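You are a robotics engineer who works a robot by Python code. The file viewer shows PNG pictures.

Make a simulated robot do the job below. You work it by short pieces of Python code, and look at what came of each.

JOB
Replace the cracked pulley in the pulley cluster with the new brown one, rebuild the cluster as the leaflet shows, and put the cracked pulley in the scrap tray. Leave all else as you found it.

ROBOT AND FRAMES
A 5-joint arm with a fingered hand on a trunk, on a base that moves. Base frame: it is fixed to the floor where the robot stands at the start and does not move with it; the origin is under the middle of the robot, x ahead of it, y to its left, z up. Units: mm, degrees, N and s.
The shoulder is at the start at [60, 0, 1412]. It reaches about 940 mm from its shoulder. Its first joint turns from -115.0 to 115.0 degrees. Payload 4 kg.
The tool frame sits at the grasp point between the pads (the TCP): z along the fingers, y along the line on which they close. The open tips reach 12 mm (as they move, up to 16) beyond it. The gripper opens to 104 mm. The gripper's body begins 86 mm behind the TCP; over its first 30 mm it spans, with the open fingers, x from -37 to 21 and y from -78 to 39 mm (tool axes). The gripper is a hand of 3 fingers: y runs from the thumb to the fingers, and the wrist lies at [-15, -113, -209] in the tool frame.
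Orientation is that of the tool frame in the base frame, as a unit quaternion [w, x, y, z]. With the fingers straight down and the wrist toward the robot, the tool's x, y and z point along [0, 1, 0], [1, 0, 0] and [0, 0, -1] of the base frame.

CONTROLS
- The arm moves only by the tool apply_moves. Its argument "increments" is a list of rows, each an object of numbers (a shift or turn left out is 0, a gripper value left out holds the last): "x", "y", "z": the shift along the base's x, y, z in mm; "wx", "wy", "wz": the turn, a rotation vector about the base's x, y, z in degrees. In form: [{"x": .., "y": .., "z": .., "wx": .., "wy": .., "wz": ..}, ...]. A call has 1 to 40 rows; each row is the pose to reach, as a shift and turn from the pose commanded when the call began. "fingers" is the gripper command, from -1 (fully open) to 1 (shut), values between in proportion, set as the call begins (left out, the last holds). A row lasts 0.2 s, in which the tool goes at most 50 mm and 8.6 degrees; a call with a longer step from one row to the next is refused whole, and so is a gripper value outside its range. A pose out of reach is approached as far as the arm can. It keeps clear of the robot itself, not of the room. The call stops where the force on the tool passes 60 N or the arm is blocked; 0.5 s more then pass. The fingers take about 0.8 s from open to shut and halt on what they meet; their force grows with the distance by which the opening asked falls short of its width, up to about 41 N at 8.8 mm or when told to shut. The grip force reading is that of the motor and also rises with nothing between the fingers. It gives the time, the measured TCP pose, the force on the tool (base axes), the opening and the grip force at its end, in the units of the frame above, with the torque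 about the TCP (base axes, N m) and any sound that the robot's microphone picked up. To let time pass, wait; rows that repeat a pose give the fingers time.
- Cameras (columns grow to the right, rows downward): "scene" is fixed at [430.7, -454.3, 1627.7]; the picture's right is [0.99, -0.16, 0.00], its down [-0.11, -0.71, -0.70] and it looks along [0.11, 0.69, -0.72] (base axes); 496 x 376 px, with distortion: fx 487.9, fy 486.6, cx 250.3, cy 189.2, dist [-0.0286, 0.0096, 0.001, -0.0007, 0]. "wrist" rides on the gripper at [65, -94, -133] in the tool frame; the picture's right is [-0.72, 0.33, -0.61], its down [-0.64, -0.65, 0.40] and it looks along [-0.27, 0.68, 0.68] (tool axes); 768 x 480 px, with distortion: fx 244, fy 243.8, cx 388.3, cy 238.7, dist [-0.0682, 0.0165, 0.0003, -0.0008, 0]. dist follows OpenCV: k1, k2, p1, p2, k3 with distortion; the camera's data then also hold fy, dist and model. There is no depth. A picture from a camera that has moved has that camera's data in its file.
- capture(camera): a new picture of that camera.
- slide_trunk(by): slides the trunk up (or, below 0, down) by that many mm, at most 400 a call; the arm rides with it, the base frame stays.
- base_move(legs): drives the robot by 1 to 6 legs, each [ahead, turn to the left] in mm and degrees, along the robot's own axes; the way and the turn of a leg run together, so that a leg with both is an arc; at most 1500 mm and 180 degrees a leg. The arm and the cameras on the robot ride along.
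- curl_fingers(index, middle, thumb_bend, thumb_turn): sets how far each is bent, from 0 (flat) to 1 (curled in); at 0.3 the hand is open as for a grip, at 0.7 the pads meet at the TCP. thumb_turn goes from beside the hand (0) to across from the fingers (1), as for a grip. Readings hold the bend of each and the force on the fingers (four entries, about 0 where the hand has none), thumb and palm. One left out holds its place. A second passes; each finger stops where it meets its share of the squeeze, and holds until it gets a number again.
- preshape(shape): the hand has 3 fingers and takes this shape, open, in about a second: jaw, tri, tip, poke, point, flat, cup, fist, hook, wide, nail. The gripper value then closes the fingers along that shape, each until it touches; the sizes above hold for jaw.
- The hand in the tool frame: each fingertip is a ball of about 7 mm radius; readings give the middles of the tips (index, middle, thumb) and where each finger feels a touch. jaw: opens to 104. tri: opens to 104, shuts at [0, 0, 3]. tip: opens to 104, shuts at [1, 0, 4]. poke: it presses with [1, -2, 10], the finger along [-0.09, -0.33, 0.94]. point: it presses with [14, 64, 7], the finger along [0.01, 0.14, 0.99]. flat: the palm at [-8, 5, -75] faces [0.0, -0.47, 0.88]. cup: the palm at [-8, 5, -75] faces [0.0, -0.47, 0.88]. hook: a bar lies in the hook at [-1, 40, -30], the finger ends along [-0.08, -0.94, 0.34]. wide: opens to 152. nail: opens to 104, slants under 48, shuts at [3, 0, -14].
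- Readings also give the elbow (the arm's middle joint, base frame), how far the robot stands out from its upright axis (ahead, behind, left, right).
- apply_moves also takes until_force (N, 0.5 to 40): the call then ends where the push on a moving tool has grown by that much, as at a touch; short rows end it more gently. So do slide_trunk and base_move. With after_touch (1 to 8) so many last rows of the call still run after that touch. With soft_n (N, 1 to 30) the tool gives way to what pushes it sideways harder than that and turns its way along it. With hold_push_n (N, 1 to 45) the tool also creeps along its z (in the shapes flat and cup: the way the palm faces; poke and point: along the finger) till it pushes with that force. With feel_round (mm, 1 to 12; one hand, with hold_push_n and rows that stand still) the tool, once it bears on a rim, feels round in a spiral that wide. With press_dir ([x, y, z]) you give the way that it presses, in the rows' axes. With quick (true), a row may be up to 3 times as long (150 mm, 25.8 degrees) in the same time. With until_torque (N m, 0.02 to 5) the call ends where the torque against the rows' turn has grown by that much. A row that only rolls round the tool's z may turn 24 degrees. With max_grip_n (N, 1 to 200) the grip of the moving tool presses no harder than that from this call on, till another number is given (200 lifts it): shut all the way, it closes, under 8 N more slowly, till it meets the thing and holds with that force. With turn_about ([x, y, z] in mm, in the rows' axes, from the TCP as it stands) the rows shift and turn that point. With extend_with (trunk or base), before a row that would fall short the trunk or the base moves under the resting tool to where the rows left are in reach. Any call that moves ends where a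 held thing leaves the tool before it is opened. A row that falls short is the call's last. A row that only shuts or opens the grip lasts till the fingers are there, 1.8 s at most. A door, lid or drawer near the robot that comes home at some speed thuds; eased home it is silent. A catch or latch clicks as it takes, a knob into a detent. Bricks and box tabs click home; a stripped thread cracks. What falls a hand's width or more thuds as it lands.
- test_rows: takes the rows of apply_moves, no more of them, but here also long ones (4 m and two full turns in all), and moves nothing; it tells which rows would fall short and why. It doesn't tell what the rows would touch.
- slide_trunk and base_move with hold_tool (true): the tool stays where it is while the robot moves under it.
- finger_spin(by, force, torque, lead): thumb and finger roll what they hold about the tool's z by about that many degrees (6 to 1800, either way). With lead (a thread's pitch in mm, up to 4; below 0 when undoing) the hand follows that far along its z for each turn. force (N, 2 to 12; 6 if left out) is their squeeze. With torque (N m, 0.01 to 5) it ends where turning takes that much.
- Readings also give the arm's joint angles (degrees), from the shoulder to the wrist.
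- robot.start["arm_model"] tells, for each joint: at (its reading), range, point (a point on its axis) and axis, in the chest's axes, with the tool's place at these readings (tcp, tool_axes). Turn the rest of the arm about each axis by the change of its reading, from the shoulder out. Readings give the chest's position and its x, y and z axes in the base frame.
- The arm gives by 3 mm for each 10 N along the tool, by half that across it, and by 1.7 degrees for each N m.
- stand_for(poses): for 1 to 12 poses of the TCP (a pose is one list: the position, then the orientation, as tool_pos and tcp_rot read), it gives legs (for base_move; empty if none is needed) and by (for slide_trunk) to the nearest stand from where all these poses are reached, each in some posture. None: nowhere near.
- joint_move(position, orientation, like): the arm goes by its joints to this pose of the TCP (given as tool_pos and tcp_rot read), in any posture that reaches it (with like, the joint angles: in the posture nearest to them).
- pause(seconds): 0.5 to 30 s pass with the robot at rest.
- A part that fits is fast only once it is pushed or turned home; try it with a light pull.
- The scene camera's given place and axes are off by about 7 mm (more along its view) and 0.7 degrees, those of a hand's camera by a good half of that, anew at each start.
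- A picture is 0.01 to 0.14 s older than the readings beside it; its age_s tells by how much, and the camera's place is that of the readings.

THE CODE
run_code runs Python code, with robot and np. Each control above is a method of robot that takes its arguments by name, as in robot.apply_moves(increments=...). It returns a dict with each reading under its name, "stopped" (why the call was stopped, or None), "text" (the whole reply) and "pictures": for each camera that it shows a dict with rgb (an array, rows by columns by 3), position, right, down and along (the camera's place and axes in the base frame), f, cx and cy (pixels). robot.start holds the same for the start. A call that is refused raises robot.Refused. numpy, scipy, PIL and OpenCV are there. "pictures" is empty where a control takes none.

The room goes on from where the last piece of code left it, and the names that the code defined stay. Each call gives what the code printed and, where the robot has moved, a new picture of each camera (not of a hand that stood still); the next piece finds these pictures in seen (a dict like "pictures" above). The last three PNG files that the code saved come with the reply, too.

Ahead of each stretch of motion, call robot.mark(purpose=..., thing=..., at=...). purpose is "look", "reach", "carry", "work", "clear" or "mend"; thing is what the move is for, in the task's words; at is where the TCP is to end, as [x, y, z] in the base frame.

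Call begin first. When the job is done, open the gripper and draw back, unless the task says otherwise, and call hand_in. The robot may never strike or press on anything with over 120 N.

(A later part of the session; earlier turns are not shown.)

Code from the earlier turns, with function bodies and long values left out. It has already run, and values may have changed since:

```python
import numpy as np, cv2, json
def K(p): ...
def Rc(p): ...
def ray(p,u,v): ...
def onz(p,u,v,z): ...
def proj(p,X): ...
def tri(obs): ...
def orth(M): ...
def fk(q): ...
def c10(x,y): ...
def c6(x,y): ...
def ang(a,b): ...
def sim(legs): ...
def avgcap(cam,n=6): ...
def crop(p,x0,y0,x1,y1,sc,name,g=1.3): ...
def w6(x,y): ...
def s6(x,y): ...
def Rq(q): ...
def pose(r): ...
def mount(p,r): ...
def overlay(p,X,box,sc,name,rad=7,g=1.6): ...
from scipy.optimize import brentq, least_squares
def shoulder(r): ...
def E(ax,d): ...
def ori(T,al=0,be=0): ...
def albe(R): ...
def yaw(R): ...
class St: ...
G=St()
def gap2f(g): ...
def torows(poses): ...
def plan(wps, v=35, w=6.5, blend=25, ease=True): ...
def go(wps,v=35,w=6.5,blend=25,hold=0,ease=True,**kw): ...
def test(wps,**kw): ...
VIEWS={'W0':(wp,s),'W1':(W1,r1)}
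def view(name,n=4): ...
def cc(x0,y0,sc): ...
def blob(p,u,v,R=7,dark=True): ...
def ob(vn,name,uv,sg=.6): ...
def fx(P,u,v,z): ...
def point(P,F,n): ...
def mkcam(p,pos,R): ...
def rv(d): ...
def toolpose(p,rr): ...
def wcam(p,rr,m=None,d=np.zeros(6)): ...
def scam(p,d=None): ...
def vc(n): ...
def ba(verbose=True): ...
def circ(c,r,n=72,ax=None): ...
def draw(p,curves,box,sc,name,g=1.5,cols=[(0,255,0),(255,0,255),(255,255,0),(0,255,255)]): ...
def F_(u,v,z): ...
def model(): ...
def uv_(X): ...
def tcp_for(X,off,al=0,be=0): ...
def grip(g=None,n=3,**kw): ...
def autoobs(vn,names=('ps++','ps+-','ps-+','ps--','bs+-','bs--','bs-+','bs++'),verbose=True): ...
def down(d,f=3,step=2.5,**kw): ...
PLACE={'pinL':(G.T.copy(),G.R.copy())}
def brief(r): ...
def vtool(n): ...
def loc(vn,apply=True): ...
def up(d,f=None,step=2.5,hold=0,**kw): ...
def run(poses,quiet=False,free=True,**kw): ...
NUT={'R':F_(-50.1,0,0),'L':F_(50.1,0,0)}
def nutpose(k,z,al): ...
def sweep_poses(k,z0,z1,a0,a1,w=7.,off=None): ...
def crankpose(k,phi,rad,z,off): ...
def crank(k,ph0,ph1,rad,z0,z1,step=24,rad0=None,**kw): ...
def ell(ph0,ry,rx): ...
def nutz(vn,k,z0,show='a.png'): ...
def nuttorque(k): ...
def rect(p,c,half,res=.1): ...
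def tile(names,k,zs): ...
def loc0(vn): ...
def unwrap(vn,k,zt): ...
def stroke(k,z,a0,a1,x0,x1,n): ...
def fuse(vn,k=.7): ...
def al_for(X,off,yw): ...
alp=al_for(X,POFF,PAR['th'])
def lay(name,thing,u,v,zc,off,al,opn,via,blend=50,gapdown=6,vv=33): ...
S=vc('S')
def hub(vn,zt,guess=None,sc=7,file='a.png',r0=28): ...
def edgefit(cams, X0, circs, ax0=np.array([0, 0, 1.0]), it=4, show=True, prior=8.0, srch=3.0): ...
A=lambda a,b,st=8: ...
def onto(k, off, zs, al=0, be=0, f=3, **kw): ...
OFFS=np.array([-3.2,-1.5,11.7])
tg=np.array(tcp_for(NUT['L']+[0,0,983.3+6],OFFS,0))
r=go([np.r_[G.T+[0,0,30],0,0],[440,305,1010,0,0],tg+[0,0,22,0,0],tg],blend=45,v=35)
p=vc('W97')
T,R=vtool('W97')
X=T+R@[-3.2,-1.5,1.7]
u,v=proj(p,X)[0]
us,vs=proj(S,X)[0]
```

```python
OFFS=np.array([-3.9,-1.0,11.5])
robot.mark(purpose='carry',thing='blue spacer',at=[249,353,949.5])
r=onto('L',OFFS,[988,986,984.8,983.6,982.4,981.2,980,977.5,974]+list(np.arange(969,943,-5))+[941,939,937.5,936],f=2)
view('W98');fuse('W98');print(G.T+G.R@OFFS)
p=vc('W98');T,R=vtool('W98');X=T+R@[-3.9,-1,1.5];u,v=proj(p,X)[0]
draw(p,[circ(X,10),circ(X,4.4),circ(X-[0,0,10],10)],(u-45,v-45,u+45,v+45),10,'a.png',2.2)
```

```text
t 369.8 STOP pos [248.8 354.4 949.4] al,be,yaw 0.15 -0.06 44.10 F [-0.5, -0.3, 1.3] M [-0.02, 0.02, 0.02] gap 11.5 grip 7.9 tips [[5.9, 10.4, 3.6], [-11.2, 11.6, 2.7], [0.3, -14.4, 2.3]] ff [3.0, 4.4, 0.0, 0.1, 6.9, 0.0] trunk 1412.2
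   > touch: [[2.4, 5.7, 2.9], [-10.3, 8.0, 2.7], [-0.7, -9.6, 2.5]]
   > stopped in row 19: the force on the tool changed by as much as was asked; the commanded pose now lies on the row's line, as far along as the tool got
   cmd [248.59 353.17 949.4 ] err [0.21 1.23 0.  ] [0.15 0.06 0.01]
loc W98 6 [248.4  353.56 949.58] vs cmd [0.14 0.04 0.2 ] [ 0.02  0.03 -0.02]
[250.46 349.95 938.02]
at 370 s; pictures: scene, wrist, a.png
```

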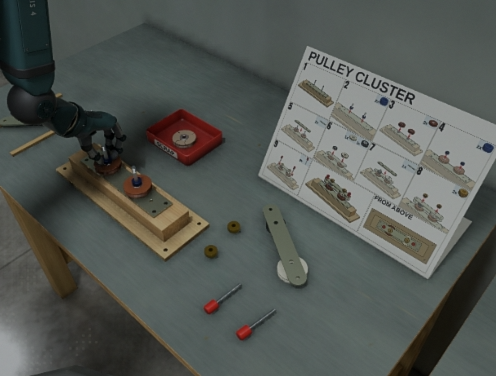

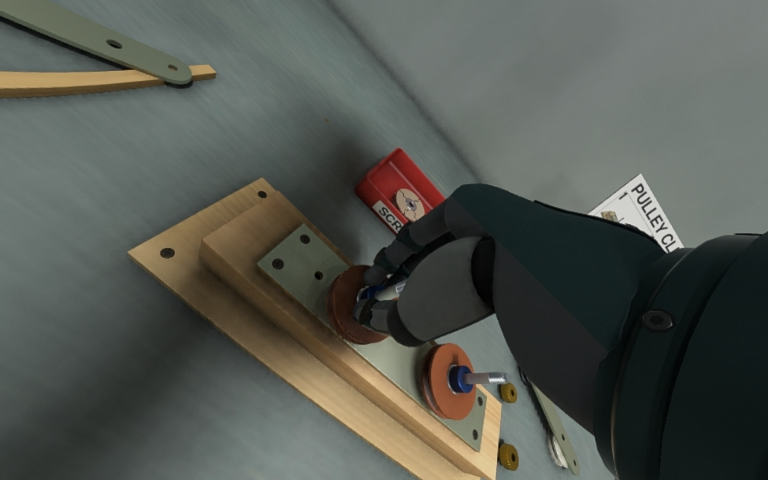

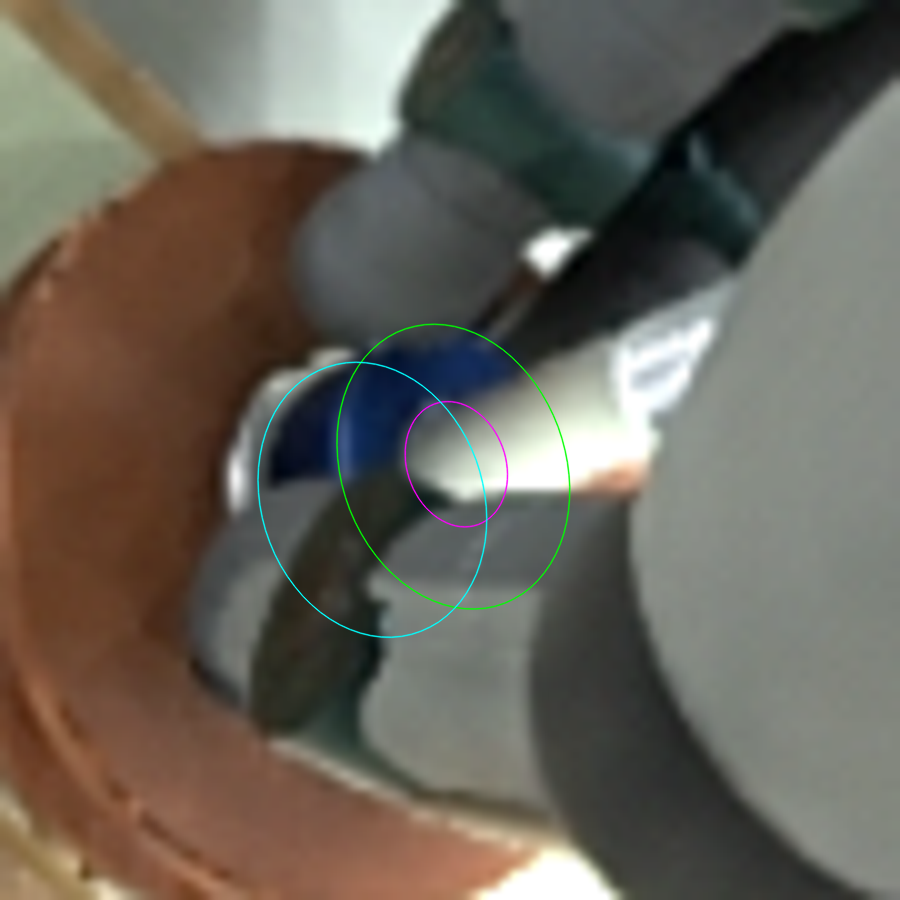

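```python
T0,R0=PLACE['mid'];tg=np.r_[T0,alp,0]
robot.mark(purpose='clear',thing='blue spacer',at=(G.T+[0,0,65]).tolist())
r=grip(50,n=1,max_grip_n=22)
robot.mark(purpose='reach',thing='middle plate',at=tg[:3].tolist())
Tq=G.T.copy()
r=go([np.r_[Tq+[0,0,66],0,0],[450,240,1005,0,0],tg+[0,0,70,0,0],tg+[0,0,24,0,0]],blend=28,v=36)
view('W99');S['rgb']=avgcap('scene',8)['rgb']
crop(VIEWS['W99'][0],180,130,600,480,2.6,'a.png',1.3);crop(S,240,180,340,300,8,'b.png',1.4)
```

```text
t 371.2  pos [249.  354.5 948.9] al,be,yaw 0.15 -0.06 44.10 F [0.7, 0.7, 0.5] M [-0.01, 0.0, -0.01] gap 51.1 grip 0.1 tips [[5.9, 32.1, 3.5], [-11.5, 32.1, 3.6], [0.2, -33.6, 2.9]] ff [0.1, 0.0, 0.0, 0.0, 0.1, 0.1] trunk 1412.2
   > mean force: [0.06, 0.14, 0.42]
   cmd [248.45 353.44 949.52] err [ 0.55  1.06 -0.62] [ 0.15  0.09 -0.02]
t 375.2  pos [583.9 124.2 900.4] al,be,yaw -1.22 -0.02 5.43 F [-0.2, -0.9, 0.3] M [-0.01, 0.01, 0.02] gap 51.1 grip 0.1 tips [[5.9, 32.1, 3.5], [-11.5, 32.1, 3.6], [0.0, -33.1, 2.8]] ff [0.0, 0.1, 0.0, 0.0, 0.1, 0.0] trunk 1412.2
   cmd [584.19 123.77 901.44] err [-0.29  0.43 -1.04] [ 0.01 -0.02 -0.16]
at 375 s; pictures: scene, wrist, a.png, b.png
```

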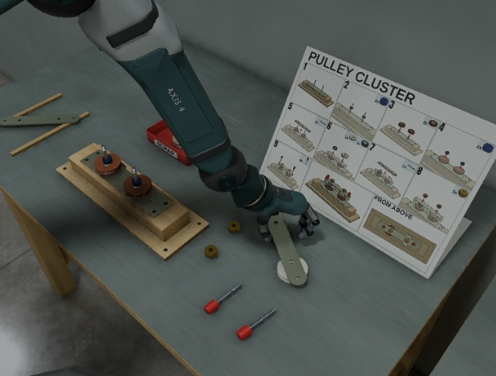

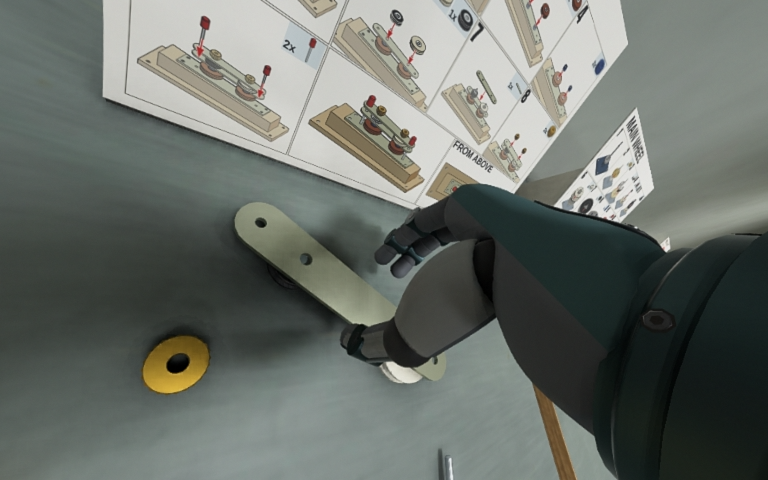

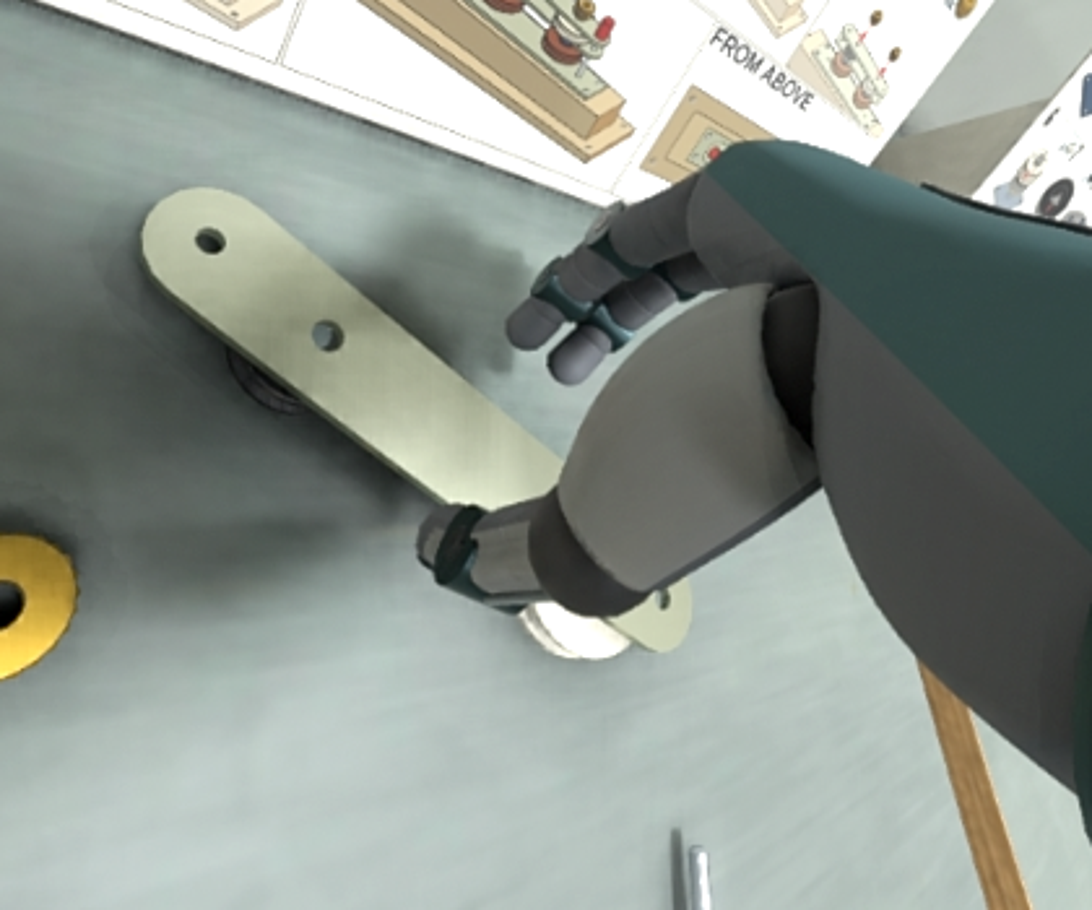

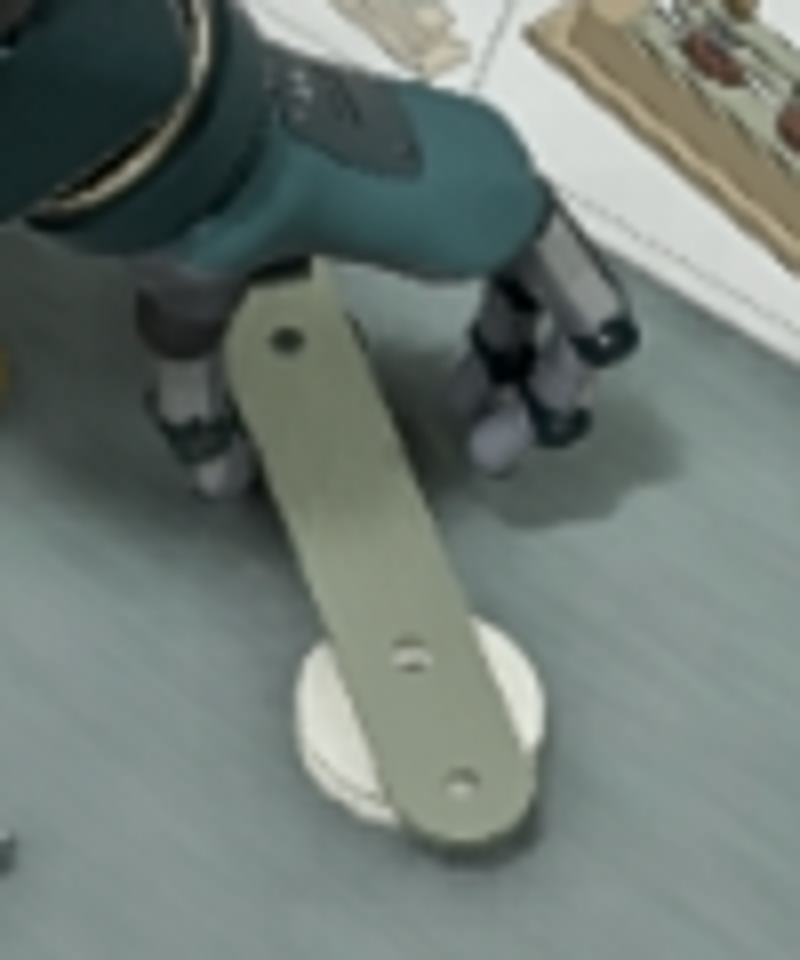

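```python
from scipy.ndimage import gaussian_filter1d as gf
def PR(x): return E('z',x[3]+90)@E('y',x[4])@E('x',x[5])   # local x along the plate (left), y toward the robot, z up
def PW(x,L): return x[:3]+np.atleast_2d(L)@PR(x).T
def arcL(a0,r,t0,t1,n,c=0): t=np.radians(np.linspace(t0,t1,n));return np.c_[a0+r*np.cos(t),r*np.sin(t),np.full(n,c)],np.c_[-np.sin(t),np.cos(t),np.zeros(n)]
def linL(a0,a1,b,n,c=0): return np.c_[np.linspace(a0,a1,n),np.full(n,b),np.full(n,c)],np.tile([1.,0,0],(n,1))
def edges(p,X,Tn,srch):
    q=proj(p,X);t=proj(p,X+Tn*.3)-q;t/=np.linalg.norm(t,axis=1)[:,None];n=np.c_[t[:,1],-t[:,0]]
    ss=np.arange(-srch,srch+.01,.1);im=np.sqrt(p['rgb'].astype(np.float32))
    P=(q[:,None]+n[:,None]*ss[None,:,None]).astype(np.float32);pr=cv2.remap(im,P[...,0],P[...,1],cv2.INTER_CUBIC)
    g=np.linalg.norm(gf(pr,3,axis=1,order=1,mode='nearest'),axis=2);j=g.argmax(1);ok=(j>2)&(j<len(ss)-3)&(g.max(1)>.06)
    return ok,q+n*ss[j][:,None],n
def platefit(items,x0,pri=(0,0,0,0,0,0),it=5,s0=3.):
    x=np.array(x0,float);pri=np.array(pri,float)
    for k in range(it):
        M=[]
        for p,(L,Tn) in items:
            ok,e,n=edges(p,PW(x,L),Tn@PR(x).T,s0 if k<2 else 1.5)
            if ok.any(): M.append((p,L[ok],e[ok],n[ok]))
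        f=lambda y:np.concatenate([((proj(p,PW(y,L))-e)*n).sum(1) for p,L,e,n in M]+[(y-x0)*pri])
        sol=least_squares(f,x,loss='soft_l1',f_scale=.25);x=sol.x
    print('plate',np.round(x,2),'med res %.2f'%np.median(abs(sol.fun)),len(sol.fun));return x
def platecurves(x):
    o=np.r_[arcL(85,17,-90,90,20)[0],linL(85,-85,17,12)[0],arcL(-85,17,90,270,20)[0],linL(-85,85,-17,12)[0]]
    return [PW(x,o)]+[PW(x,arcL(a,r,0,360,30)[0]) for a,r in((88.3,3.5),(50.1,4.5),(-50.1,4.5),(-88.3,3.5))]
def pts_fit(obs,x0,pri):
    f=lambda y:np.concatenate([proj(p,PW(y,[a,0,0]))[0]-np.array(uv) for p,a,uv in obs]+[(y-x0)*np.array(pri)])
    sol=least_squares(f,x0);print('pts',np.round(sol.x,2),np.round(sol.fun,1));return sol.x
p=vc('W99');cw=cc(180,130,2.6);cs=cc(240,180,8)
x0=np.r_[T0[:2],878.3,5.5,0,0]
x=pts_fit([(p,88.3,cw(210,241)),(p,50.1,cw(327,336)),(p,-88.3,cw(662,598)),(S,50.1,cs(287,340)),(S,-50.1,cs(412,654)),(S,-88.3,cs(460,782))],x0,[0,0,.5,0,1,1])
WI=lambda p,amin=20:[(p,linL(85,amin,-17,14)),(p,linL(85,amin+8,17,12)),(p,arcL(85,17,-90,90,14)),(p,arcL(88.3,3.5,0,340,12)),(p,arcL(50.1,4.5,0,340,12))]
x=platefit(WI(p)+[(p,arcL(-85,17,110,230,10))],x,pri=[0,0,2,0,2,2])
T,R=vtool('W99');print('in tool',R.T@(x[:3]-T),'yaw diff',x[3]-yaw(R),T,G.T)
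draw(p,platecurves(x),(220,185,470,400),4.5,'a.png',1.2);draw(S,platecurves(x),(240,180,340,300),8,'b.png',1.4)
```

```text
pts [582.97 123.05 876.67   5.25  -0.06   0.  ] [ 0.1  0.1  0.4  0.1 -0.1 -0.3 -0.5 -0.1 -0.7 -0.6 -0.2 -0.3 -0.  -0.  -0.8 -0.  -0.1  0. ]
plate [582.05 123.22 878.42   5.24  -0.1   -0.03] med res 0.10 79
in tool [ 0.14 -1.72 21.68] yaw diff -0.3645658032475687 [583.78 123.68 900.1 ] [584.19 123.77 901.44]
at 375 s; pictures: a.png, b.png
```

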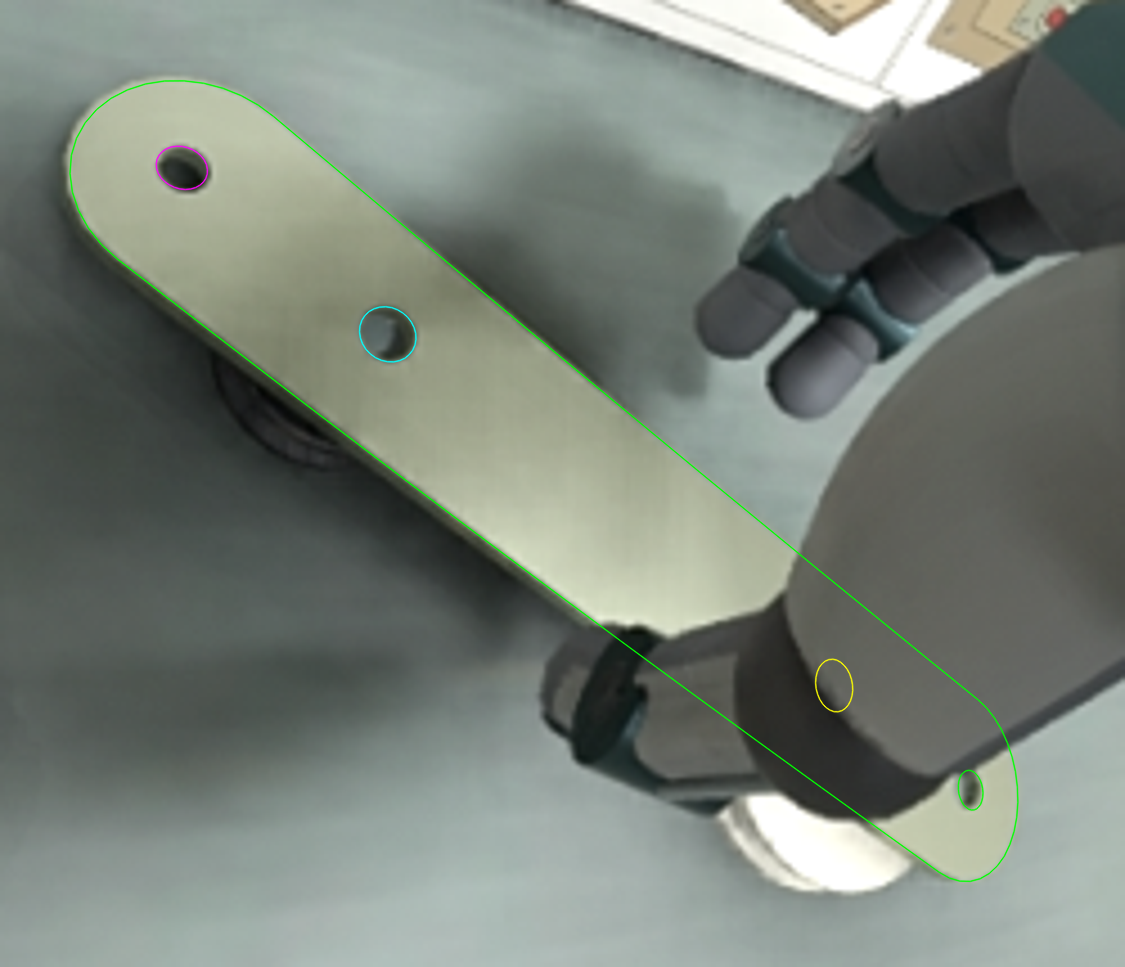

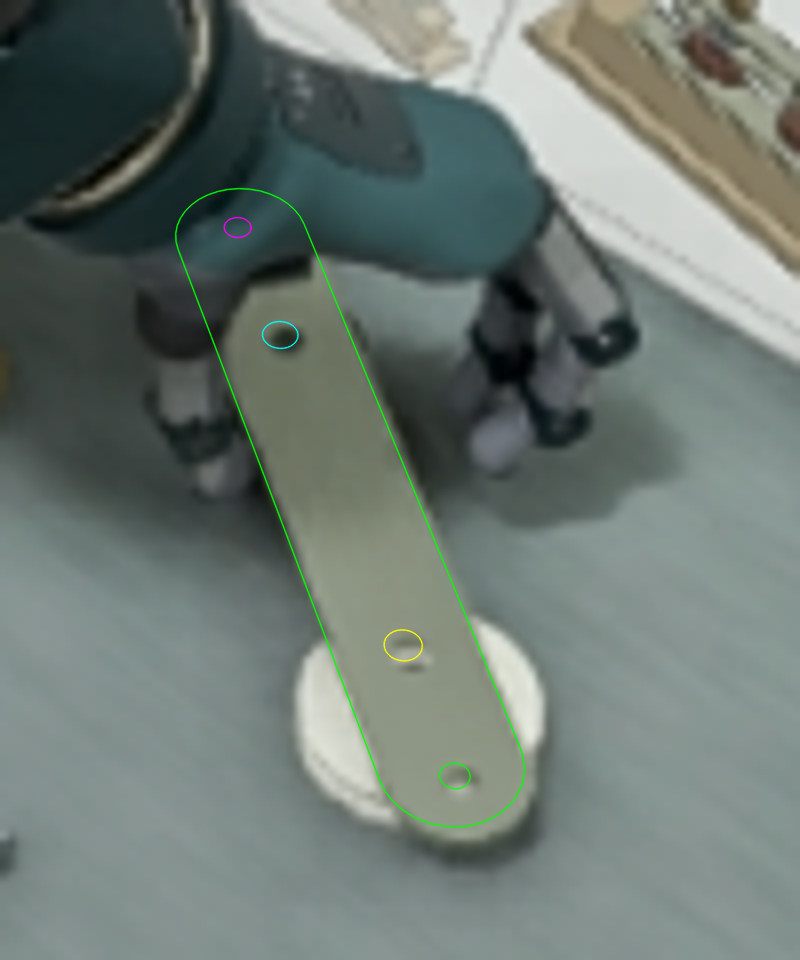

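```python
xm=x.copy()
def heldfit(vn,guess=None,show='a.png',pz=.3):
    p=vc(vn);T,R=vtool(vn)
    x0=np.r_[T+R@np.array([-1,-1.3,1.] if guess is None else guess),yaw(R),0,0]
    it=WI(p,22)+[(p,arcL(-85,17,120,230,10)),(p,arcL(-88.3,3.5,0,340,8))]
    x=platefit(it,x0,pri=[0,0,pz,0,.3,.2],it=7,s0=4)
    print(vn,'in tool',np.round(R.T@(x[:3]-T),2),'yaw diff %.2f'%(x[3]-yaw(R)))
    if show: draw(p,platecurves(x),(220,165,490,400),4.2,show,1.3)
    return x
x1=heldfit('W74');print(uv_(x1[:3]))
x2=heldfit('mid_held',show='b.png');x3=heldfit('mid_laid',show=None);x4=heldfit('W61',show=None);print(uv_(x4[:3]))
```

```text
plate [280.14 309.6  954.    38.55  -0.35  -4.46] med res 0.40 77
W74 in tool [-0.93 -2.93 -1.73] yaw diff 0.15
[ 0.33 -1.65]
plate [582.65 122.96 879.78   5.6   -0.63   0.79] med res 0.14 79
mid_held in tool [-0.68 -2.41 -0.9 ] yaw diff -0.28
plate [582.64 122.96 879.63   5.49  -0.57   0.49] med res 0.17 79
mid_laid in tool [-0.68 -2.43 -1.12] yaw diff -0.40
plate [279.75 308.3  973.06  40.16  -1.43  -2.35] med res 0.38 72
W61 in tool [-2.61 -4.12 -2.07] yaw diff 1.54
[-0.45 -2.75]
at 375 s; pictures: a.png, b.png
```

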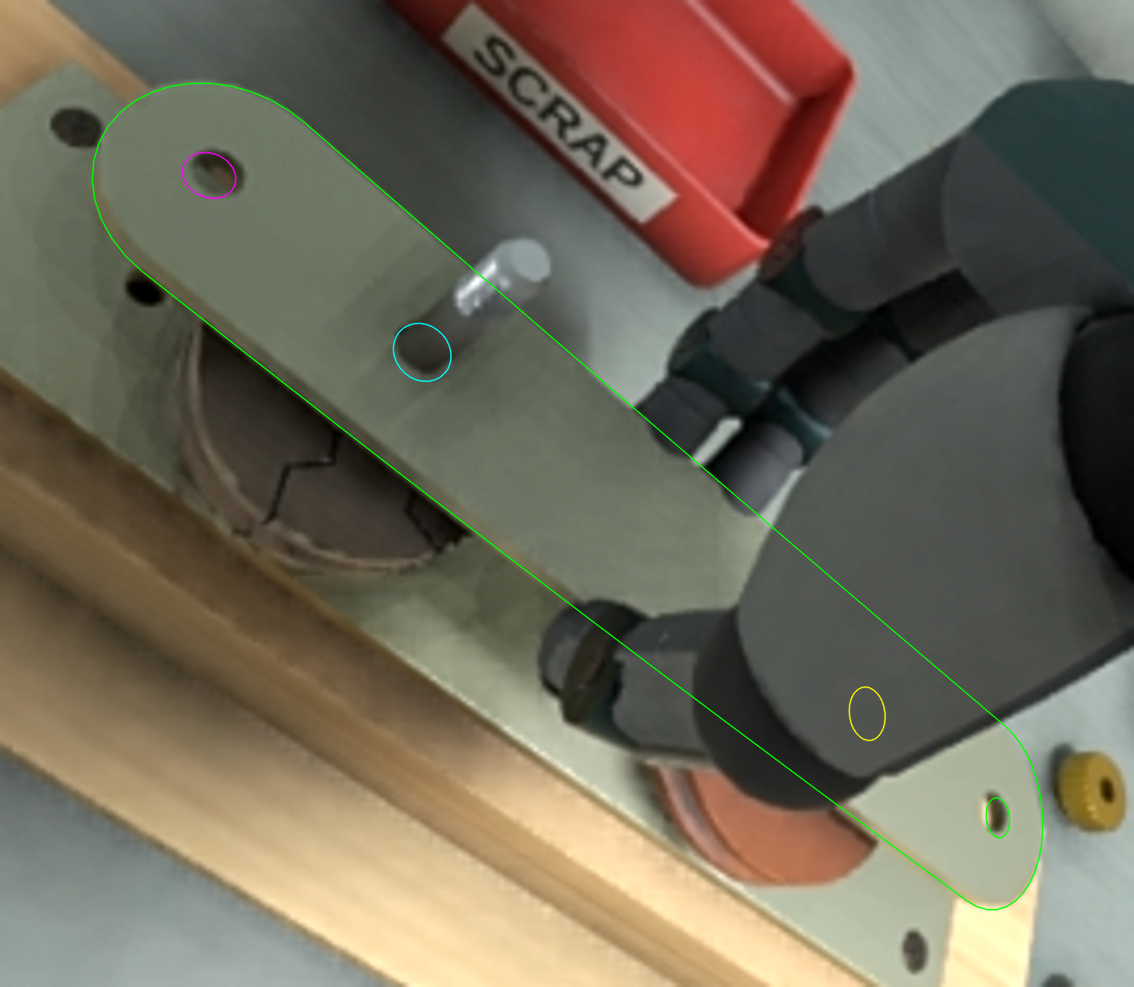

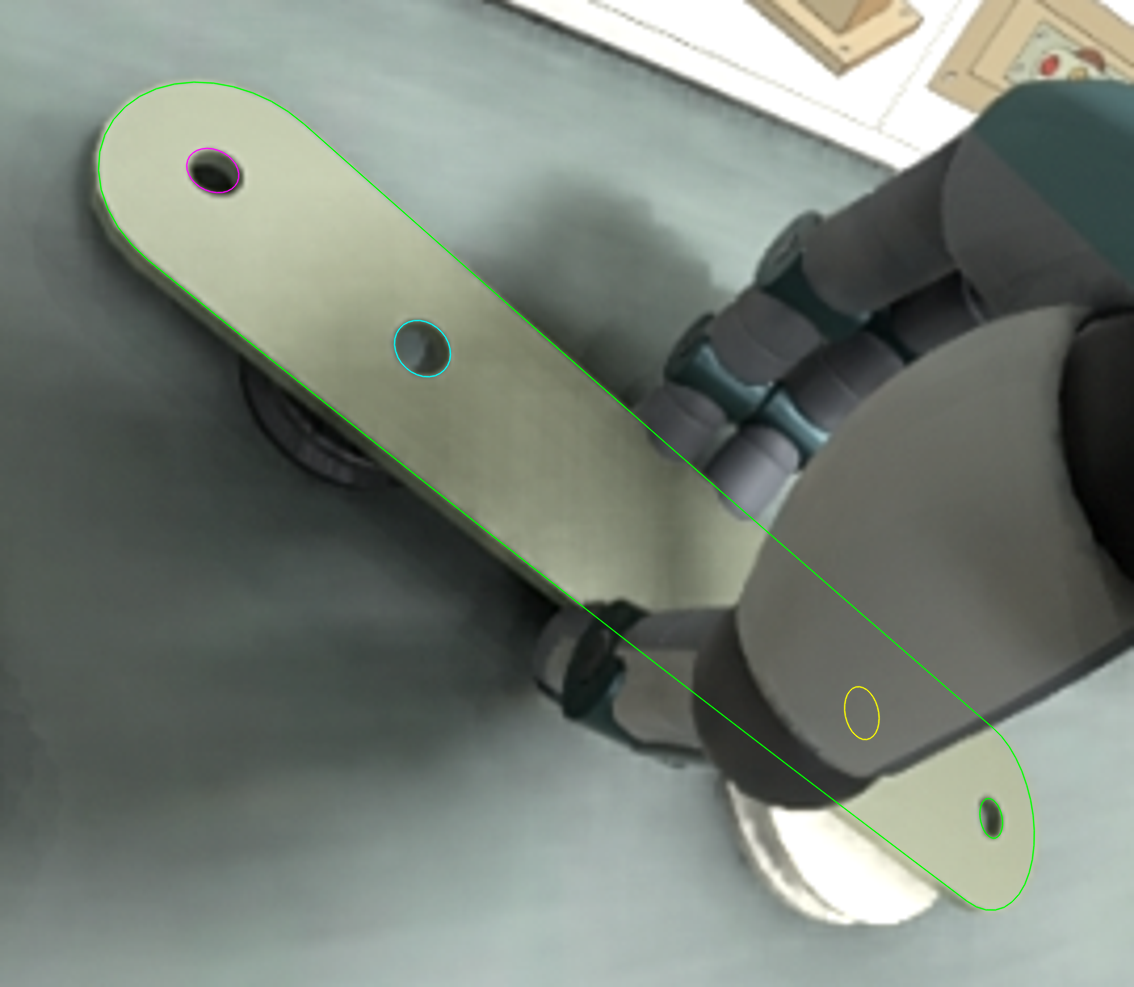

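```python
tg=np.r_[G.T+G.R@np.array([1.0,.4,0])-[0,0,22.0],alp,0];print(tg)
robot.mark(purpose='reach',thing='middle plate',at=tg[:3].tolist())
r=go([tg],v=14)
r=grip(None,n=2,max_grip_n=22)
view('W100');x=heldfit('W100')
```

```text
[584.49 124.81 879.42  -1.23   0.  ]
t 376.2  pos [585.7 124.7 878.7] al,be,yaw -1.06 -0.03 5.43 F [-0.4, -0.2, 0.1] M [-0.02, -0.02, -0.01] gap 51.1 grip 0.1 tips [[5.9, 32.1, 3.5], [-11.5, 32.1, 3.6], [0.0, -33.1, 2.8]] ff [0.1, 0.1, 0.0, 0.0, 0.0, 0.0] trunk 1412.2
   cmd [584.73 124.78 879.27] err [ 0.97 -0.08 -0.57] [ 0.14 -0.01 -0.24]
t 378.0  pos [584.7 125.5 879.2] al,be,yaw -0.98 -0.12 5.43 F [0.4, 0.3, 0.0] M [-0.02, -0.01, 0.01] gap 26.7 grip 22.0 tips [[7.2, 20.1, 3.8], [-10.8, 20.2, 4.9], [0.4, -22.8, 3.4]] ff [13.0, 7.7, 0.1, 0.0, 20.5, 0.0] trunk 1412.2
   > mean force: [-0.05, -0.1, 0.08]
   > touch: [[7.6, 16.4, 3.7], [-10.3, 16.0, 4.0], [0.2, -18.3, 3.4]]
   cmd [584.73 124.78 879.27] err [-0.03  0.72 -0.07] [ 0.22 -0.09 -0.24]
plate [582.55 123.03 879.79   5.85  -0.53   1.09] med res 0.14 77
W100 in tool [-1.6  -1.92  0.02] yaw diff 0.34
at 378 s; pictures: scene, wrist, a.png
```

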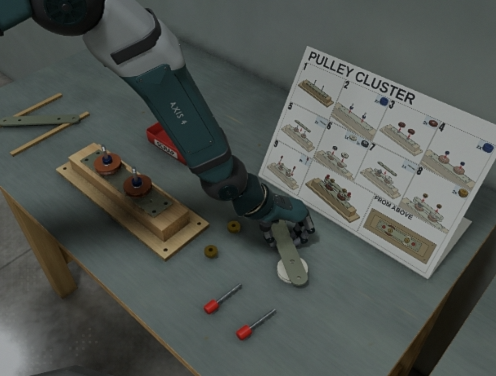

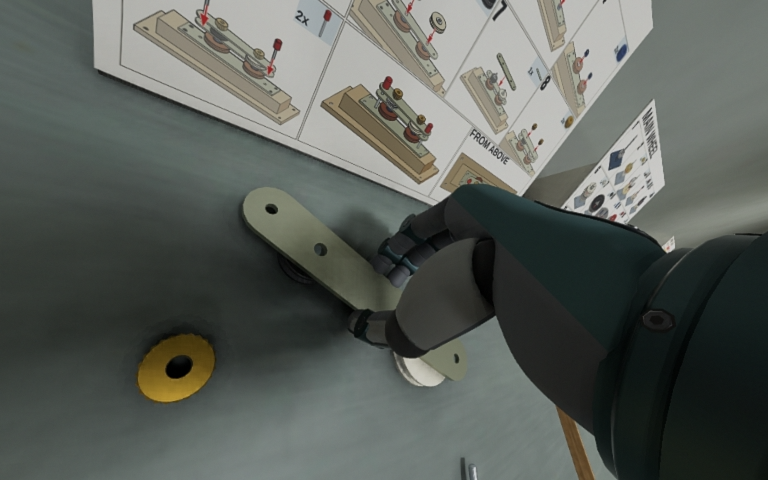

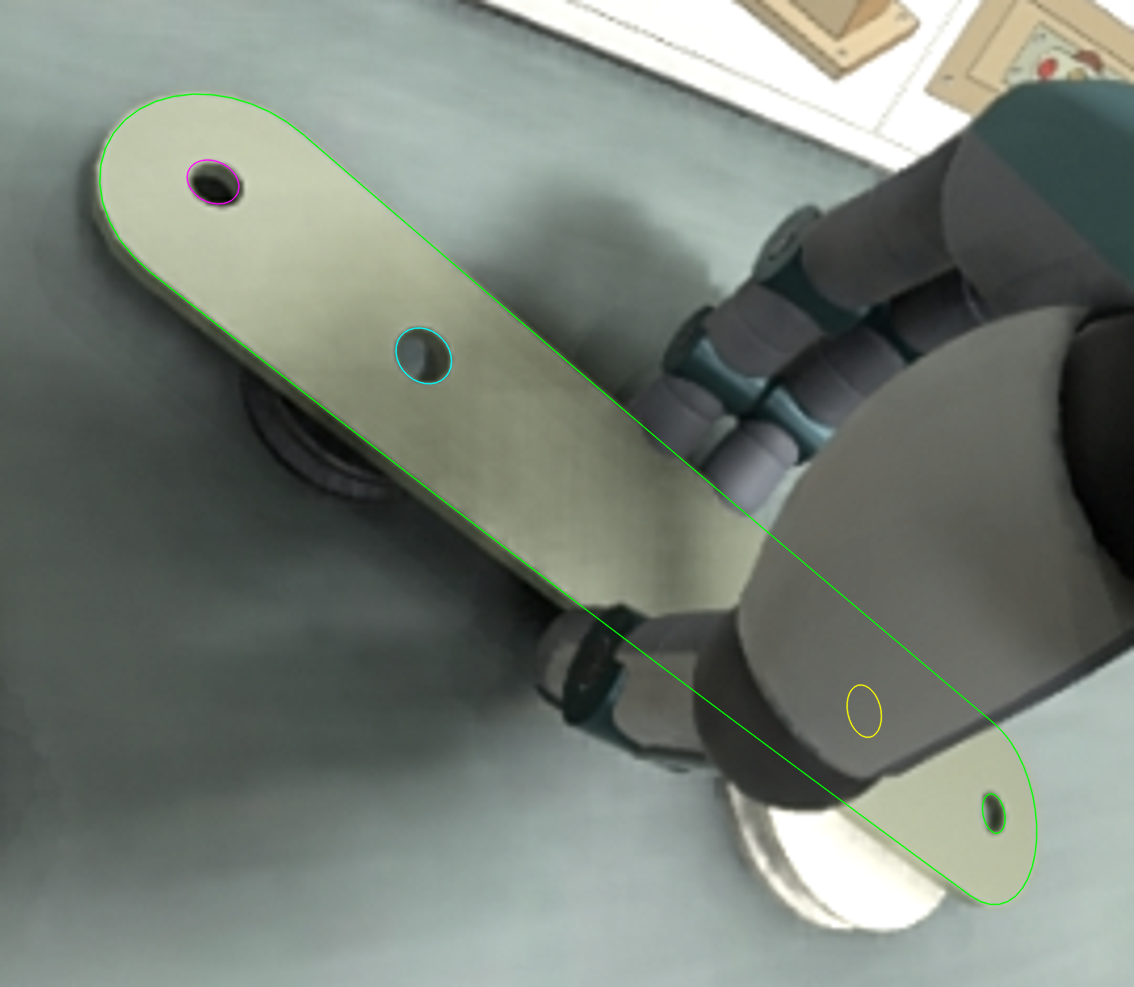

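```python
OFFM=np.array([-2.1,-1.1,5.3])
al=al_for(F_(0,0,989),OFFM,38.3-.3);tg=np.array(tcp_for(F_(0,0,983.3+6),OFFM,al));print(tg)
robot.mark(purpose='carry',thing='middle plate',at=[tg[0],tg[1],953])
r=go([np.r_[G.T+[0,0,40],alp,0],[450,215,1012,alp,0],tg+[0,0,24,0,0],tg],blend=40,v=33)
view('W101');fuse('W101');print(G.T,albe(G.R))
x=heldfit('W101');print(uv_(x[:3]))
S['rgb']=avgcap('scene',8)['rgb'];draw(S,platecurves(x),(60,110,180,210),9,'b.png',1.5)
```

```text
[281.15 312.76 994.56  -0.99   0.  ]
t 381.8  pos [280.9 313.2 993.7] al,be,yaw -1.07 0.11 37.94 F [1.2, -0.3, -0.8] M [0.03, 0.02, 0.02] gap 26.8 grip 22.2 tips [[7.2, 20.1, 3.8], [-10.9, 19.5, 3.2], [1.4, -22.3, 2.8]] ff [13.6, 8.2, 0.1, 0.0, 21.8, 0.1] trunk 1412.2
   > touch: [[7.2, 16.1, 3.9], [-11.2, 15.4, 3.6], [2.3, -17.5, 3.1]]
   cmd [281.1  312.85 994.39] err [-0.2   0.35 -0.69] [-0.11  0.03 -0.04]
loc W101 5 [280.77 312.14 993.71] vs cmd [ 0.26 -0.35  0.27] [-0.   -0.    0.01]
[280.87 312.35 993.92] (np.float64(-1.0527614836191215), np.float64(0.12608660670597954))
plate [279.74 310.26 993.52  36.32  -0.46   1.01] med res 0.19 76
W101 in tool [-0.84 -1.97  0.22] yaw diff -1.72
[ 1.1  -1.55]
at 382 s; pictures: scene, wrist, a.png, b.png
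```

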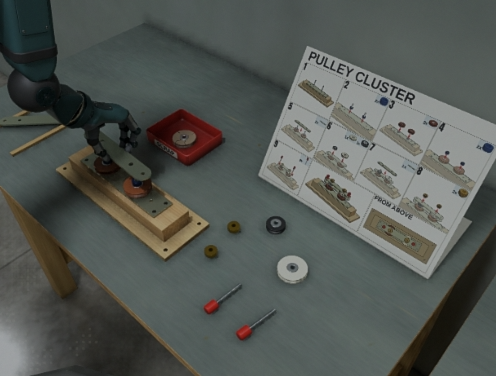

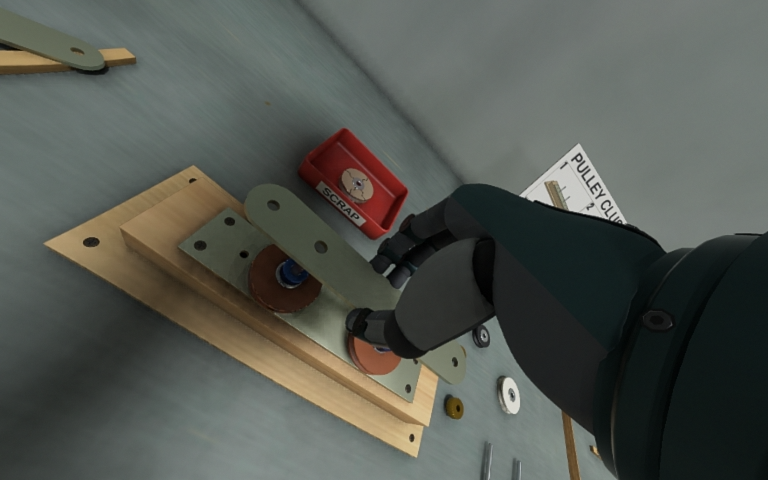

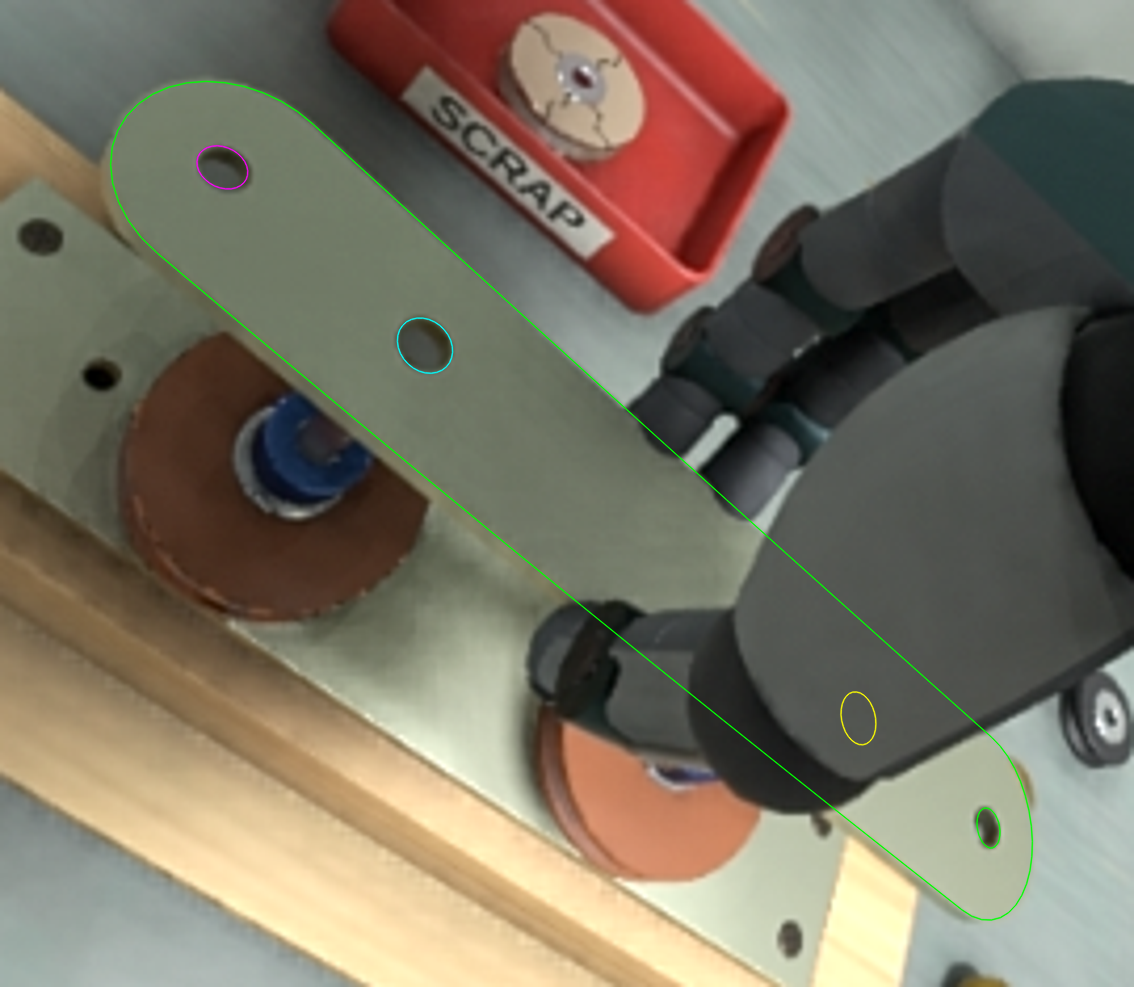

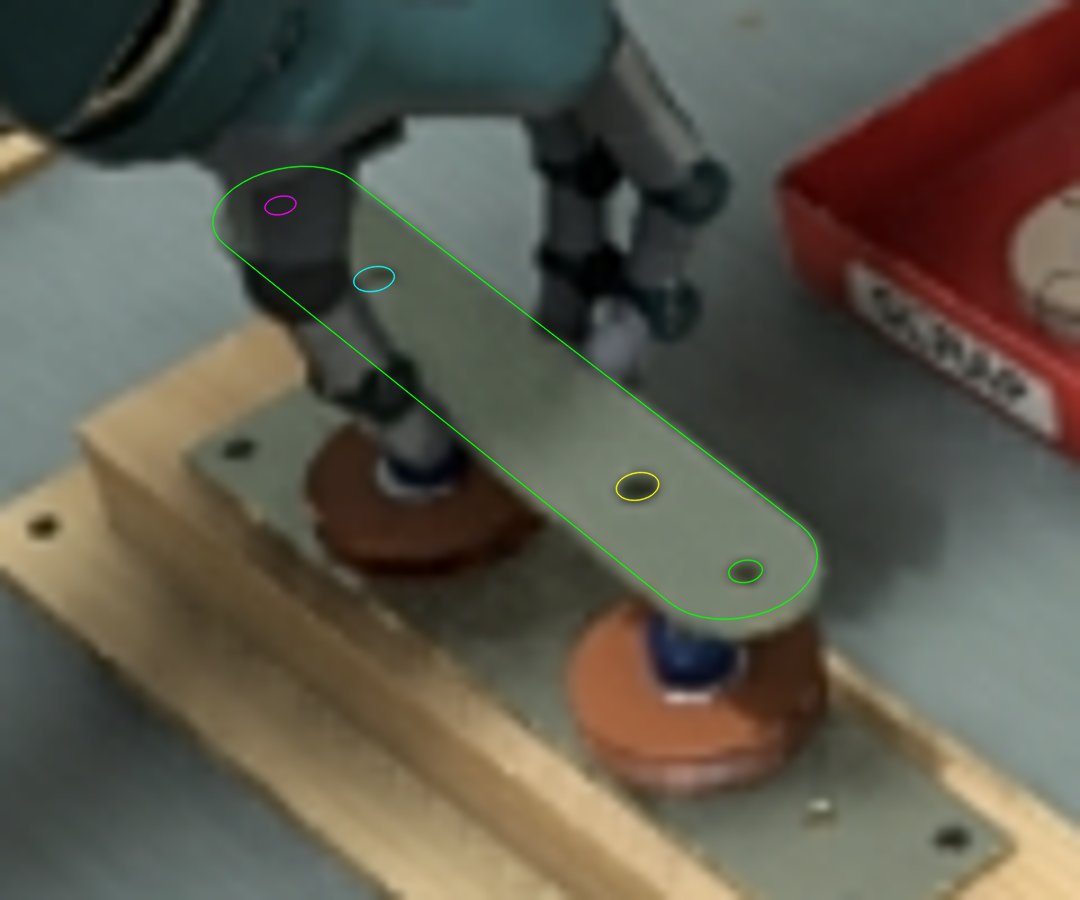

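```python
def plate2(vn,x):
    p=vc(vn);obs=[]
    for a in(-50.1,-88.3):
        u,v=proj(S,PW(x,[a,0,0]))[0];b=blob(S,u,v,3);obs.append((S,a,b));print('scene',a,np.round(np.array(b)-[u,v],2))
    for a,r_ in((88.3,3.5),(50.1,4.5),(-88.3,3.5)):
        L,Tn=arcL(a,r_,0,345,24);ok,e,n=edges(p,PW(x,L),Tn@PR(x).T,2.);q=proj(p,PW(x,L))
        A_=np.c_[n,np.ones(len(n))][ok];b=((e-q)*n).sum(1)[ok];s=least_squares(lambda z:A_@z-b,[0,0,0],loss='soft_l1',f_scale=.2).x
        uv=proj(p,PW(x,[a,0,0]))[0]+s[:2];obs.append((p,a,uv));print('wrist',a,np.round(s,2),ok.sum())
    return pts_fit(obs,x,[0,0,0,0,0,1])
xa=plate2('W101',x);T,R=vtool('W101');print(R.T@(xa[:3]-T),uv_(xa[:3]))
```

```text
scene -50.1 [0.08 0.31]
scene -88.3 [0.13 0.13]
wrist 88.3 [ 0.66  0.72 -0.14] 24
wrist 50.1 [-0.13  0.    0.11] 24
wrist -88.3 [-0.22 -0.05  0.05] 24
pts [280.42 310.61 992.21  35.88   0.17   1.01] [ 0.2 -0.1 -0.   0.  -0.  -0.  -0.   0.  -0.   0.   0.   0.  -0.  -0.   0.   0. ]
[-0.96 -1.21  1.52] [ 0.95 -0.8 ]
at 382 s; pictures: none, as the robot has not moved
```

```python
def plate_rows(vn,x,zs):
    T,R=vtool(vn);Rp=PR(x);cb=R.T@(x[:3]-4*Rp[:,2]-T);ex=R.T@Rp[:,0]
    def pyaw(al):
        q=tcp_for(F_(0,0,983),cb,al);e=ori(q[:3],al)@ex;return np.degrees(np.arctan2(e[1],e[0]))-90-38.3
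    al=brentq(pyaw,-10,10);print('al',al,'cb',cb)
    out=[]
    for z in zs:
        q=tcp_for(F_(0,0,z),cb,al);out.append((np.array(q[:3]),ori(q[:3],al)))
    print('pitch',np.degrees(np.arcsin((out[0][1]@ex)[2])));return out,cb
xb=np.array([280.3,310.5,992.4,36.05,0,1.]);T,R=vtool('W101');G.T,G.R=T.copy(),R.copy()
ps,cb=plate_rows('W101',xb,[988,986.5,985.3,984.1,982.9,981.7,980.5,979,976.5,973]+list(np.arange(968,952,-5))+[950.5,948.5,947,945.5])
robot.mark(purpose='carry',thing='middle plate',at=ps[-2][0].tolist())
r=run(ps,free=False,until_force=3)
view('W102');fuse('W102');print(G.T+G.R@cb)
x=heldfit('W102');print(uv_(x[:3]))
```

```text
al -2.6337260804973366 cb [-0.9  -1.43  5.34]
pitch -1.5249689854391721
t 386.1 STOP pos [283.4 313.1 952. ] al,be,yaw -2.52 -0.29 40.21 F [0.2, -0.4, 1.4] M [0.01, 0.01, -0.01] gap 26.4 grip 21.9 tips [[7.2, 20.1, 3.8], [-10.9, 19.5, 3.2], [0.4, -22.6, 3.0]] ff [13.4, 8.1, 0.1, 0.0, 21.6, 0.0] trunk 1412.1
   > touch: [[7.0, 16.7, 3.9], [-11.3, 15.4, 3.1], [1.1, -18.8, 3.0]]
   > stopped in row 18: the force on the tool changed by as much as was asked; the commanded pose now lies on the row's line, as far along as the tool got
   cmd [281.99 312.15 952.  ] err [1.41 0.95 0.  ] [ 0.27 -0.14 -0.08]
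loc W102 5 [281.94 312.61 952.85] vs cmd [-0.53  0.25  0.65] [0.05 0.05 0.02]
[281.61 310.69 947.3 ]
plate [279.98 308.55 954.65  40.21  -1.37  -3.66] med res 0.32 76
W102 in tool [-1.91 -4.12 -1.73] yaw diff -0.07
[-0.39 -2.42]
at 386 s; pictures: scene, wrist, a.png
```

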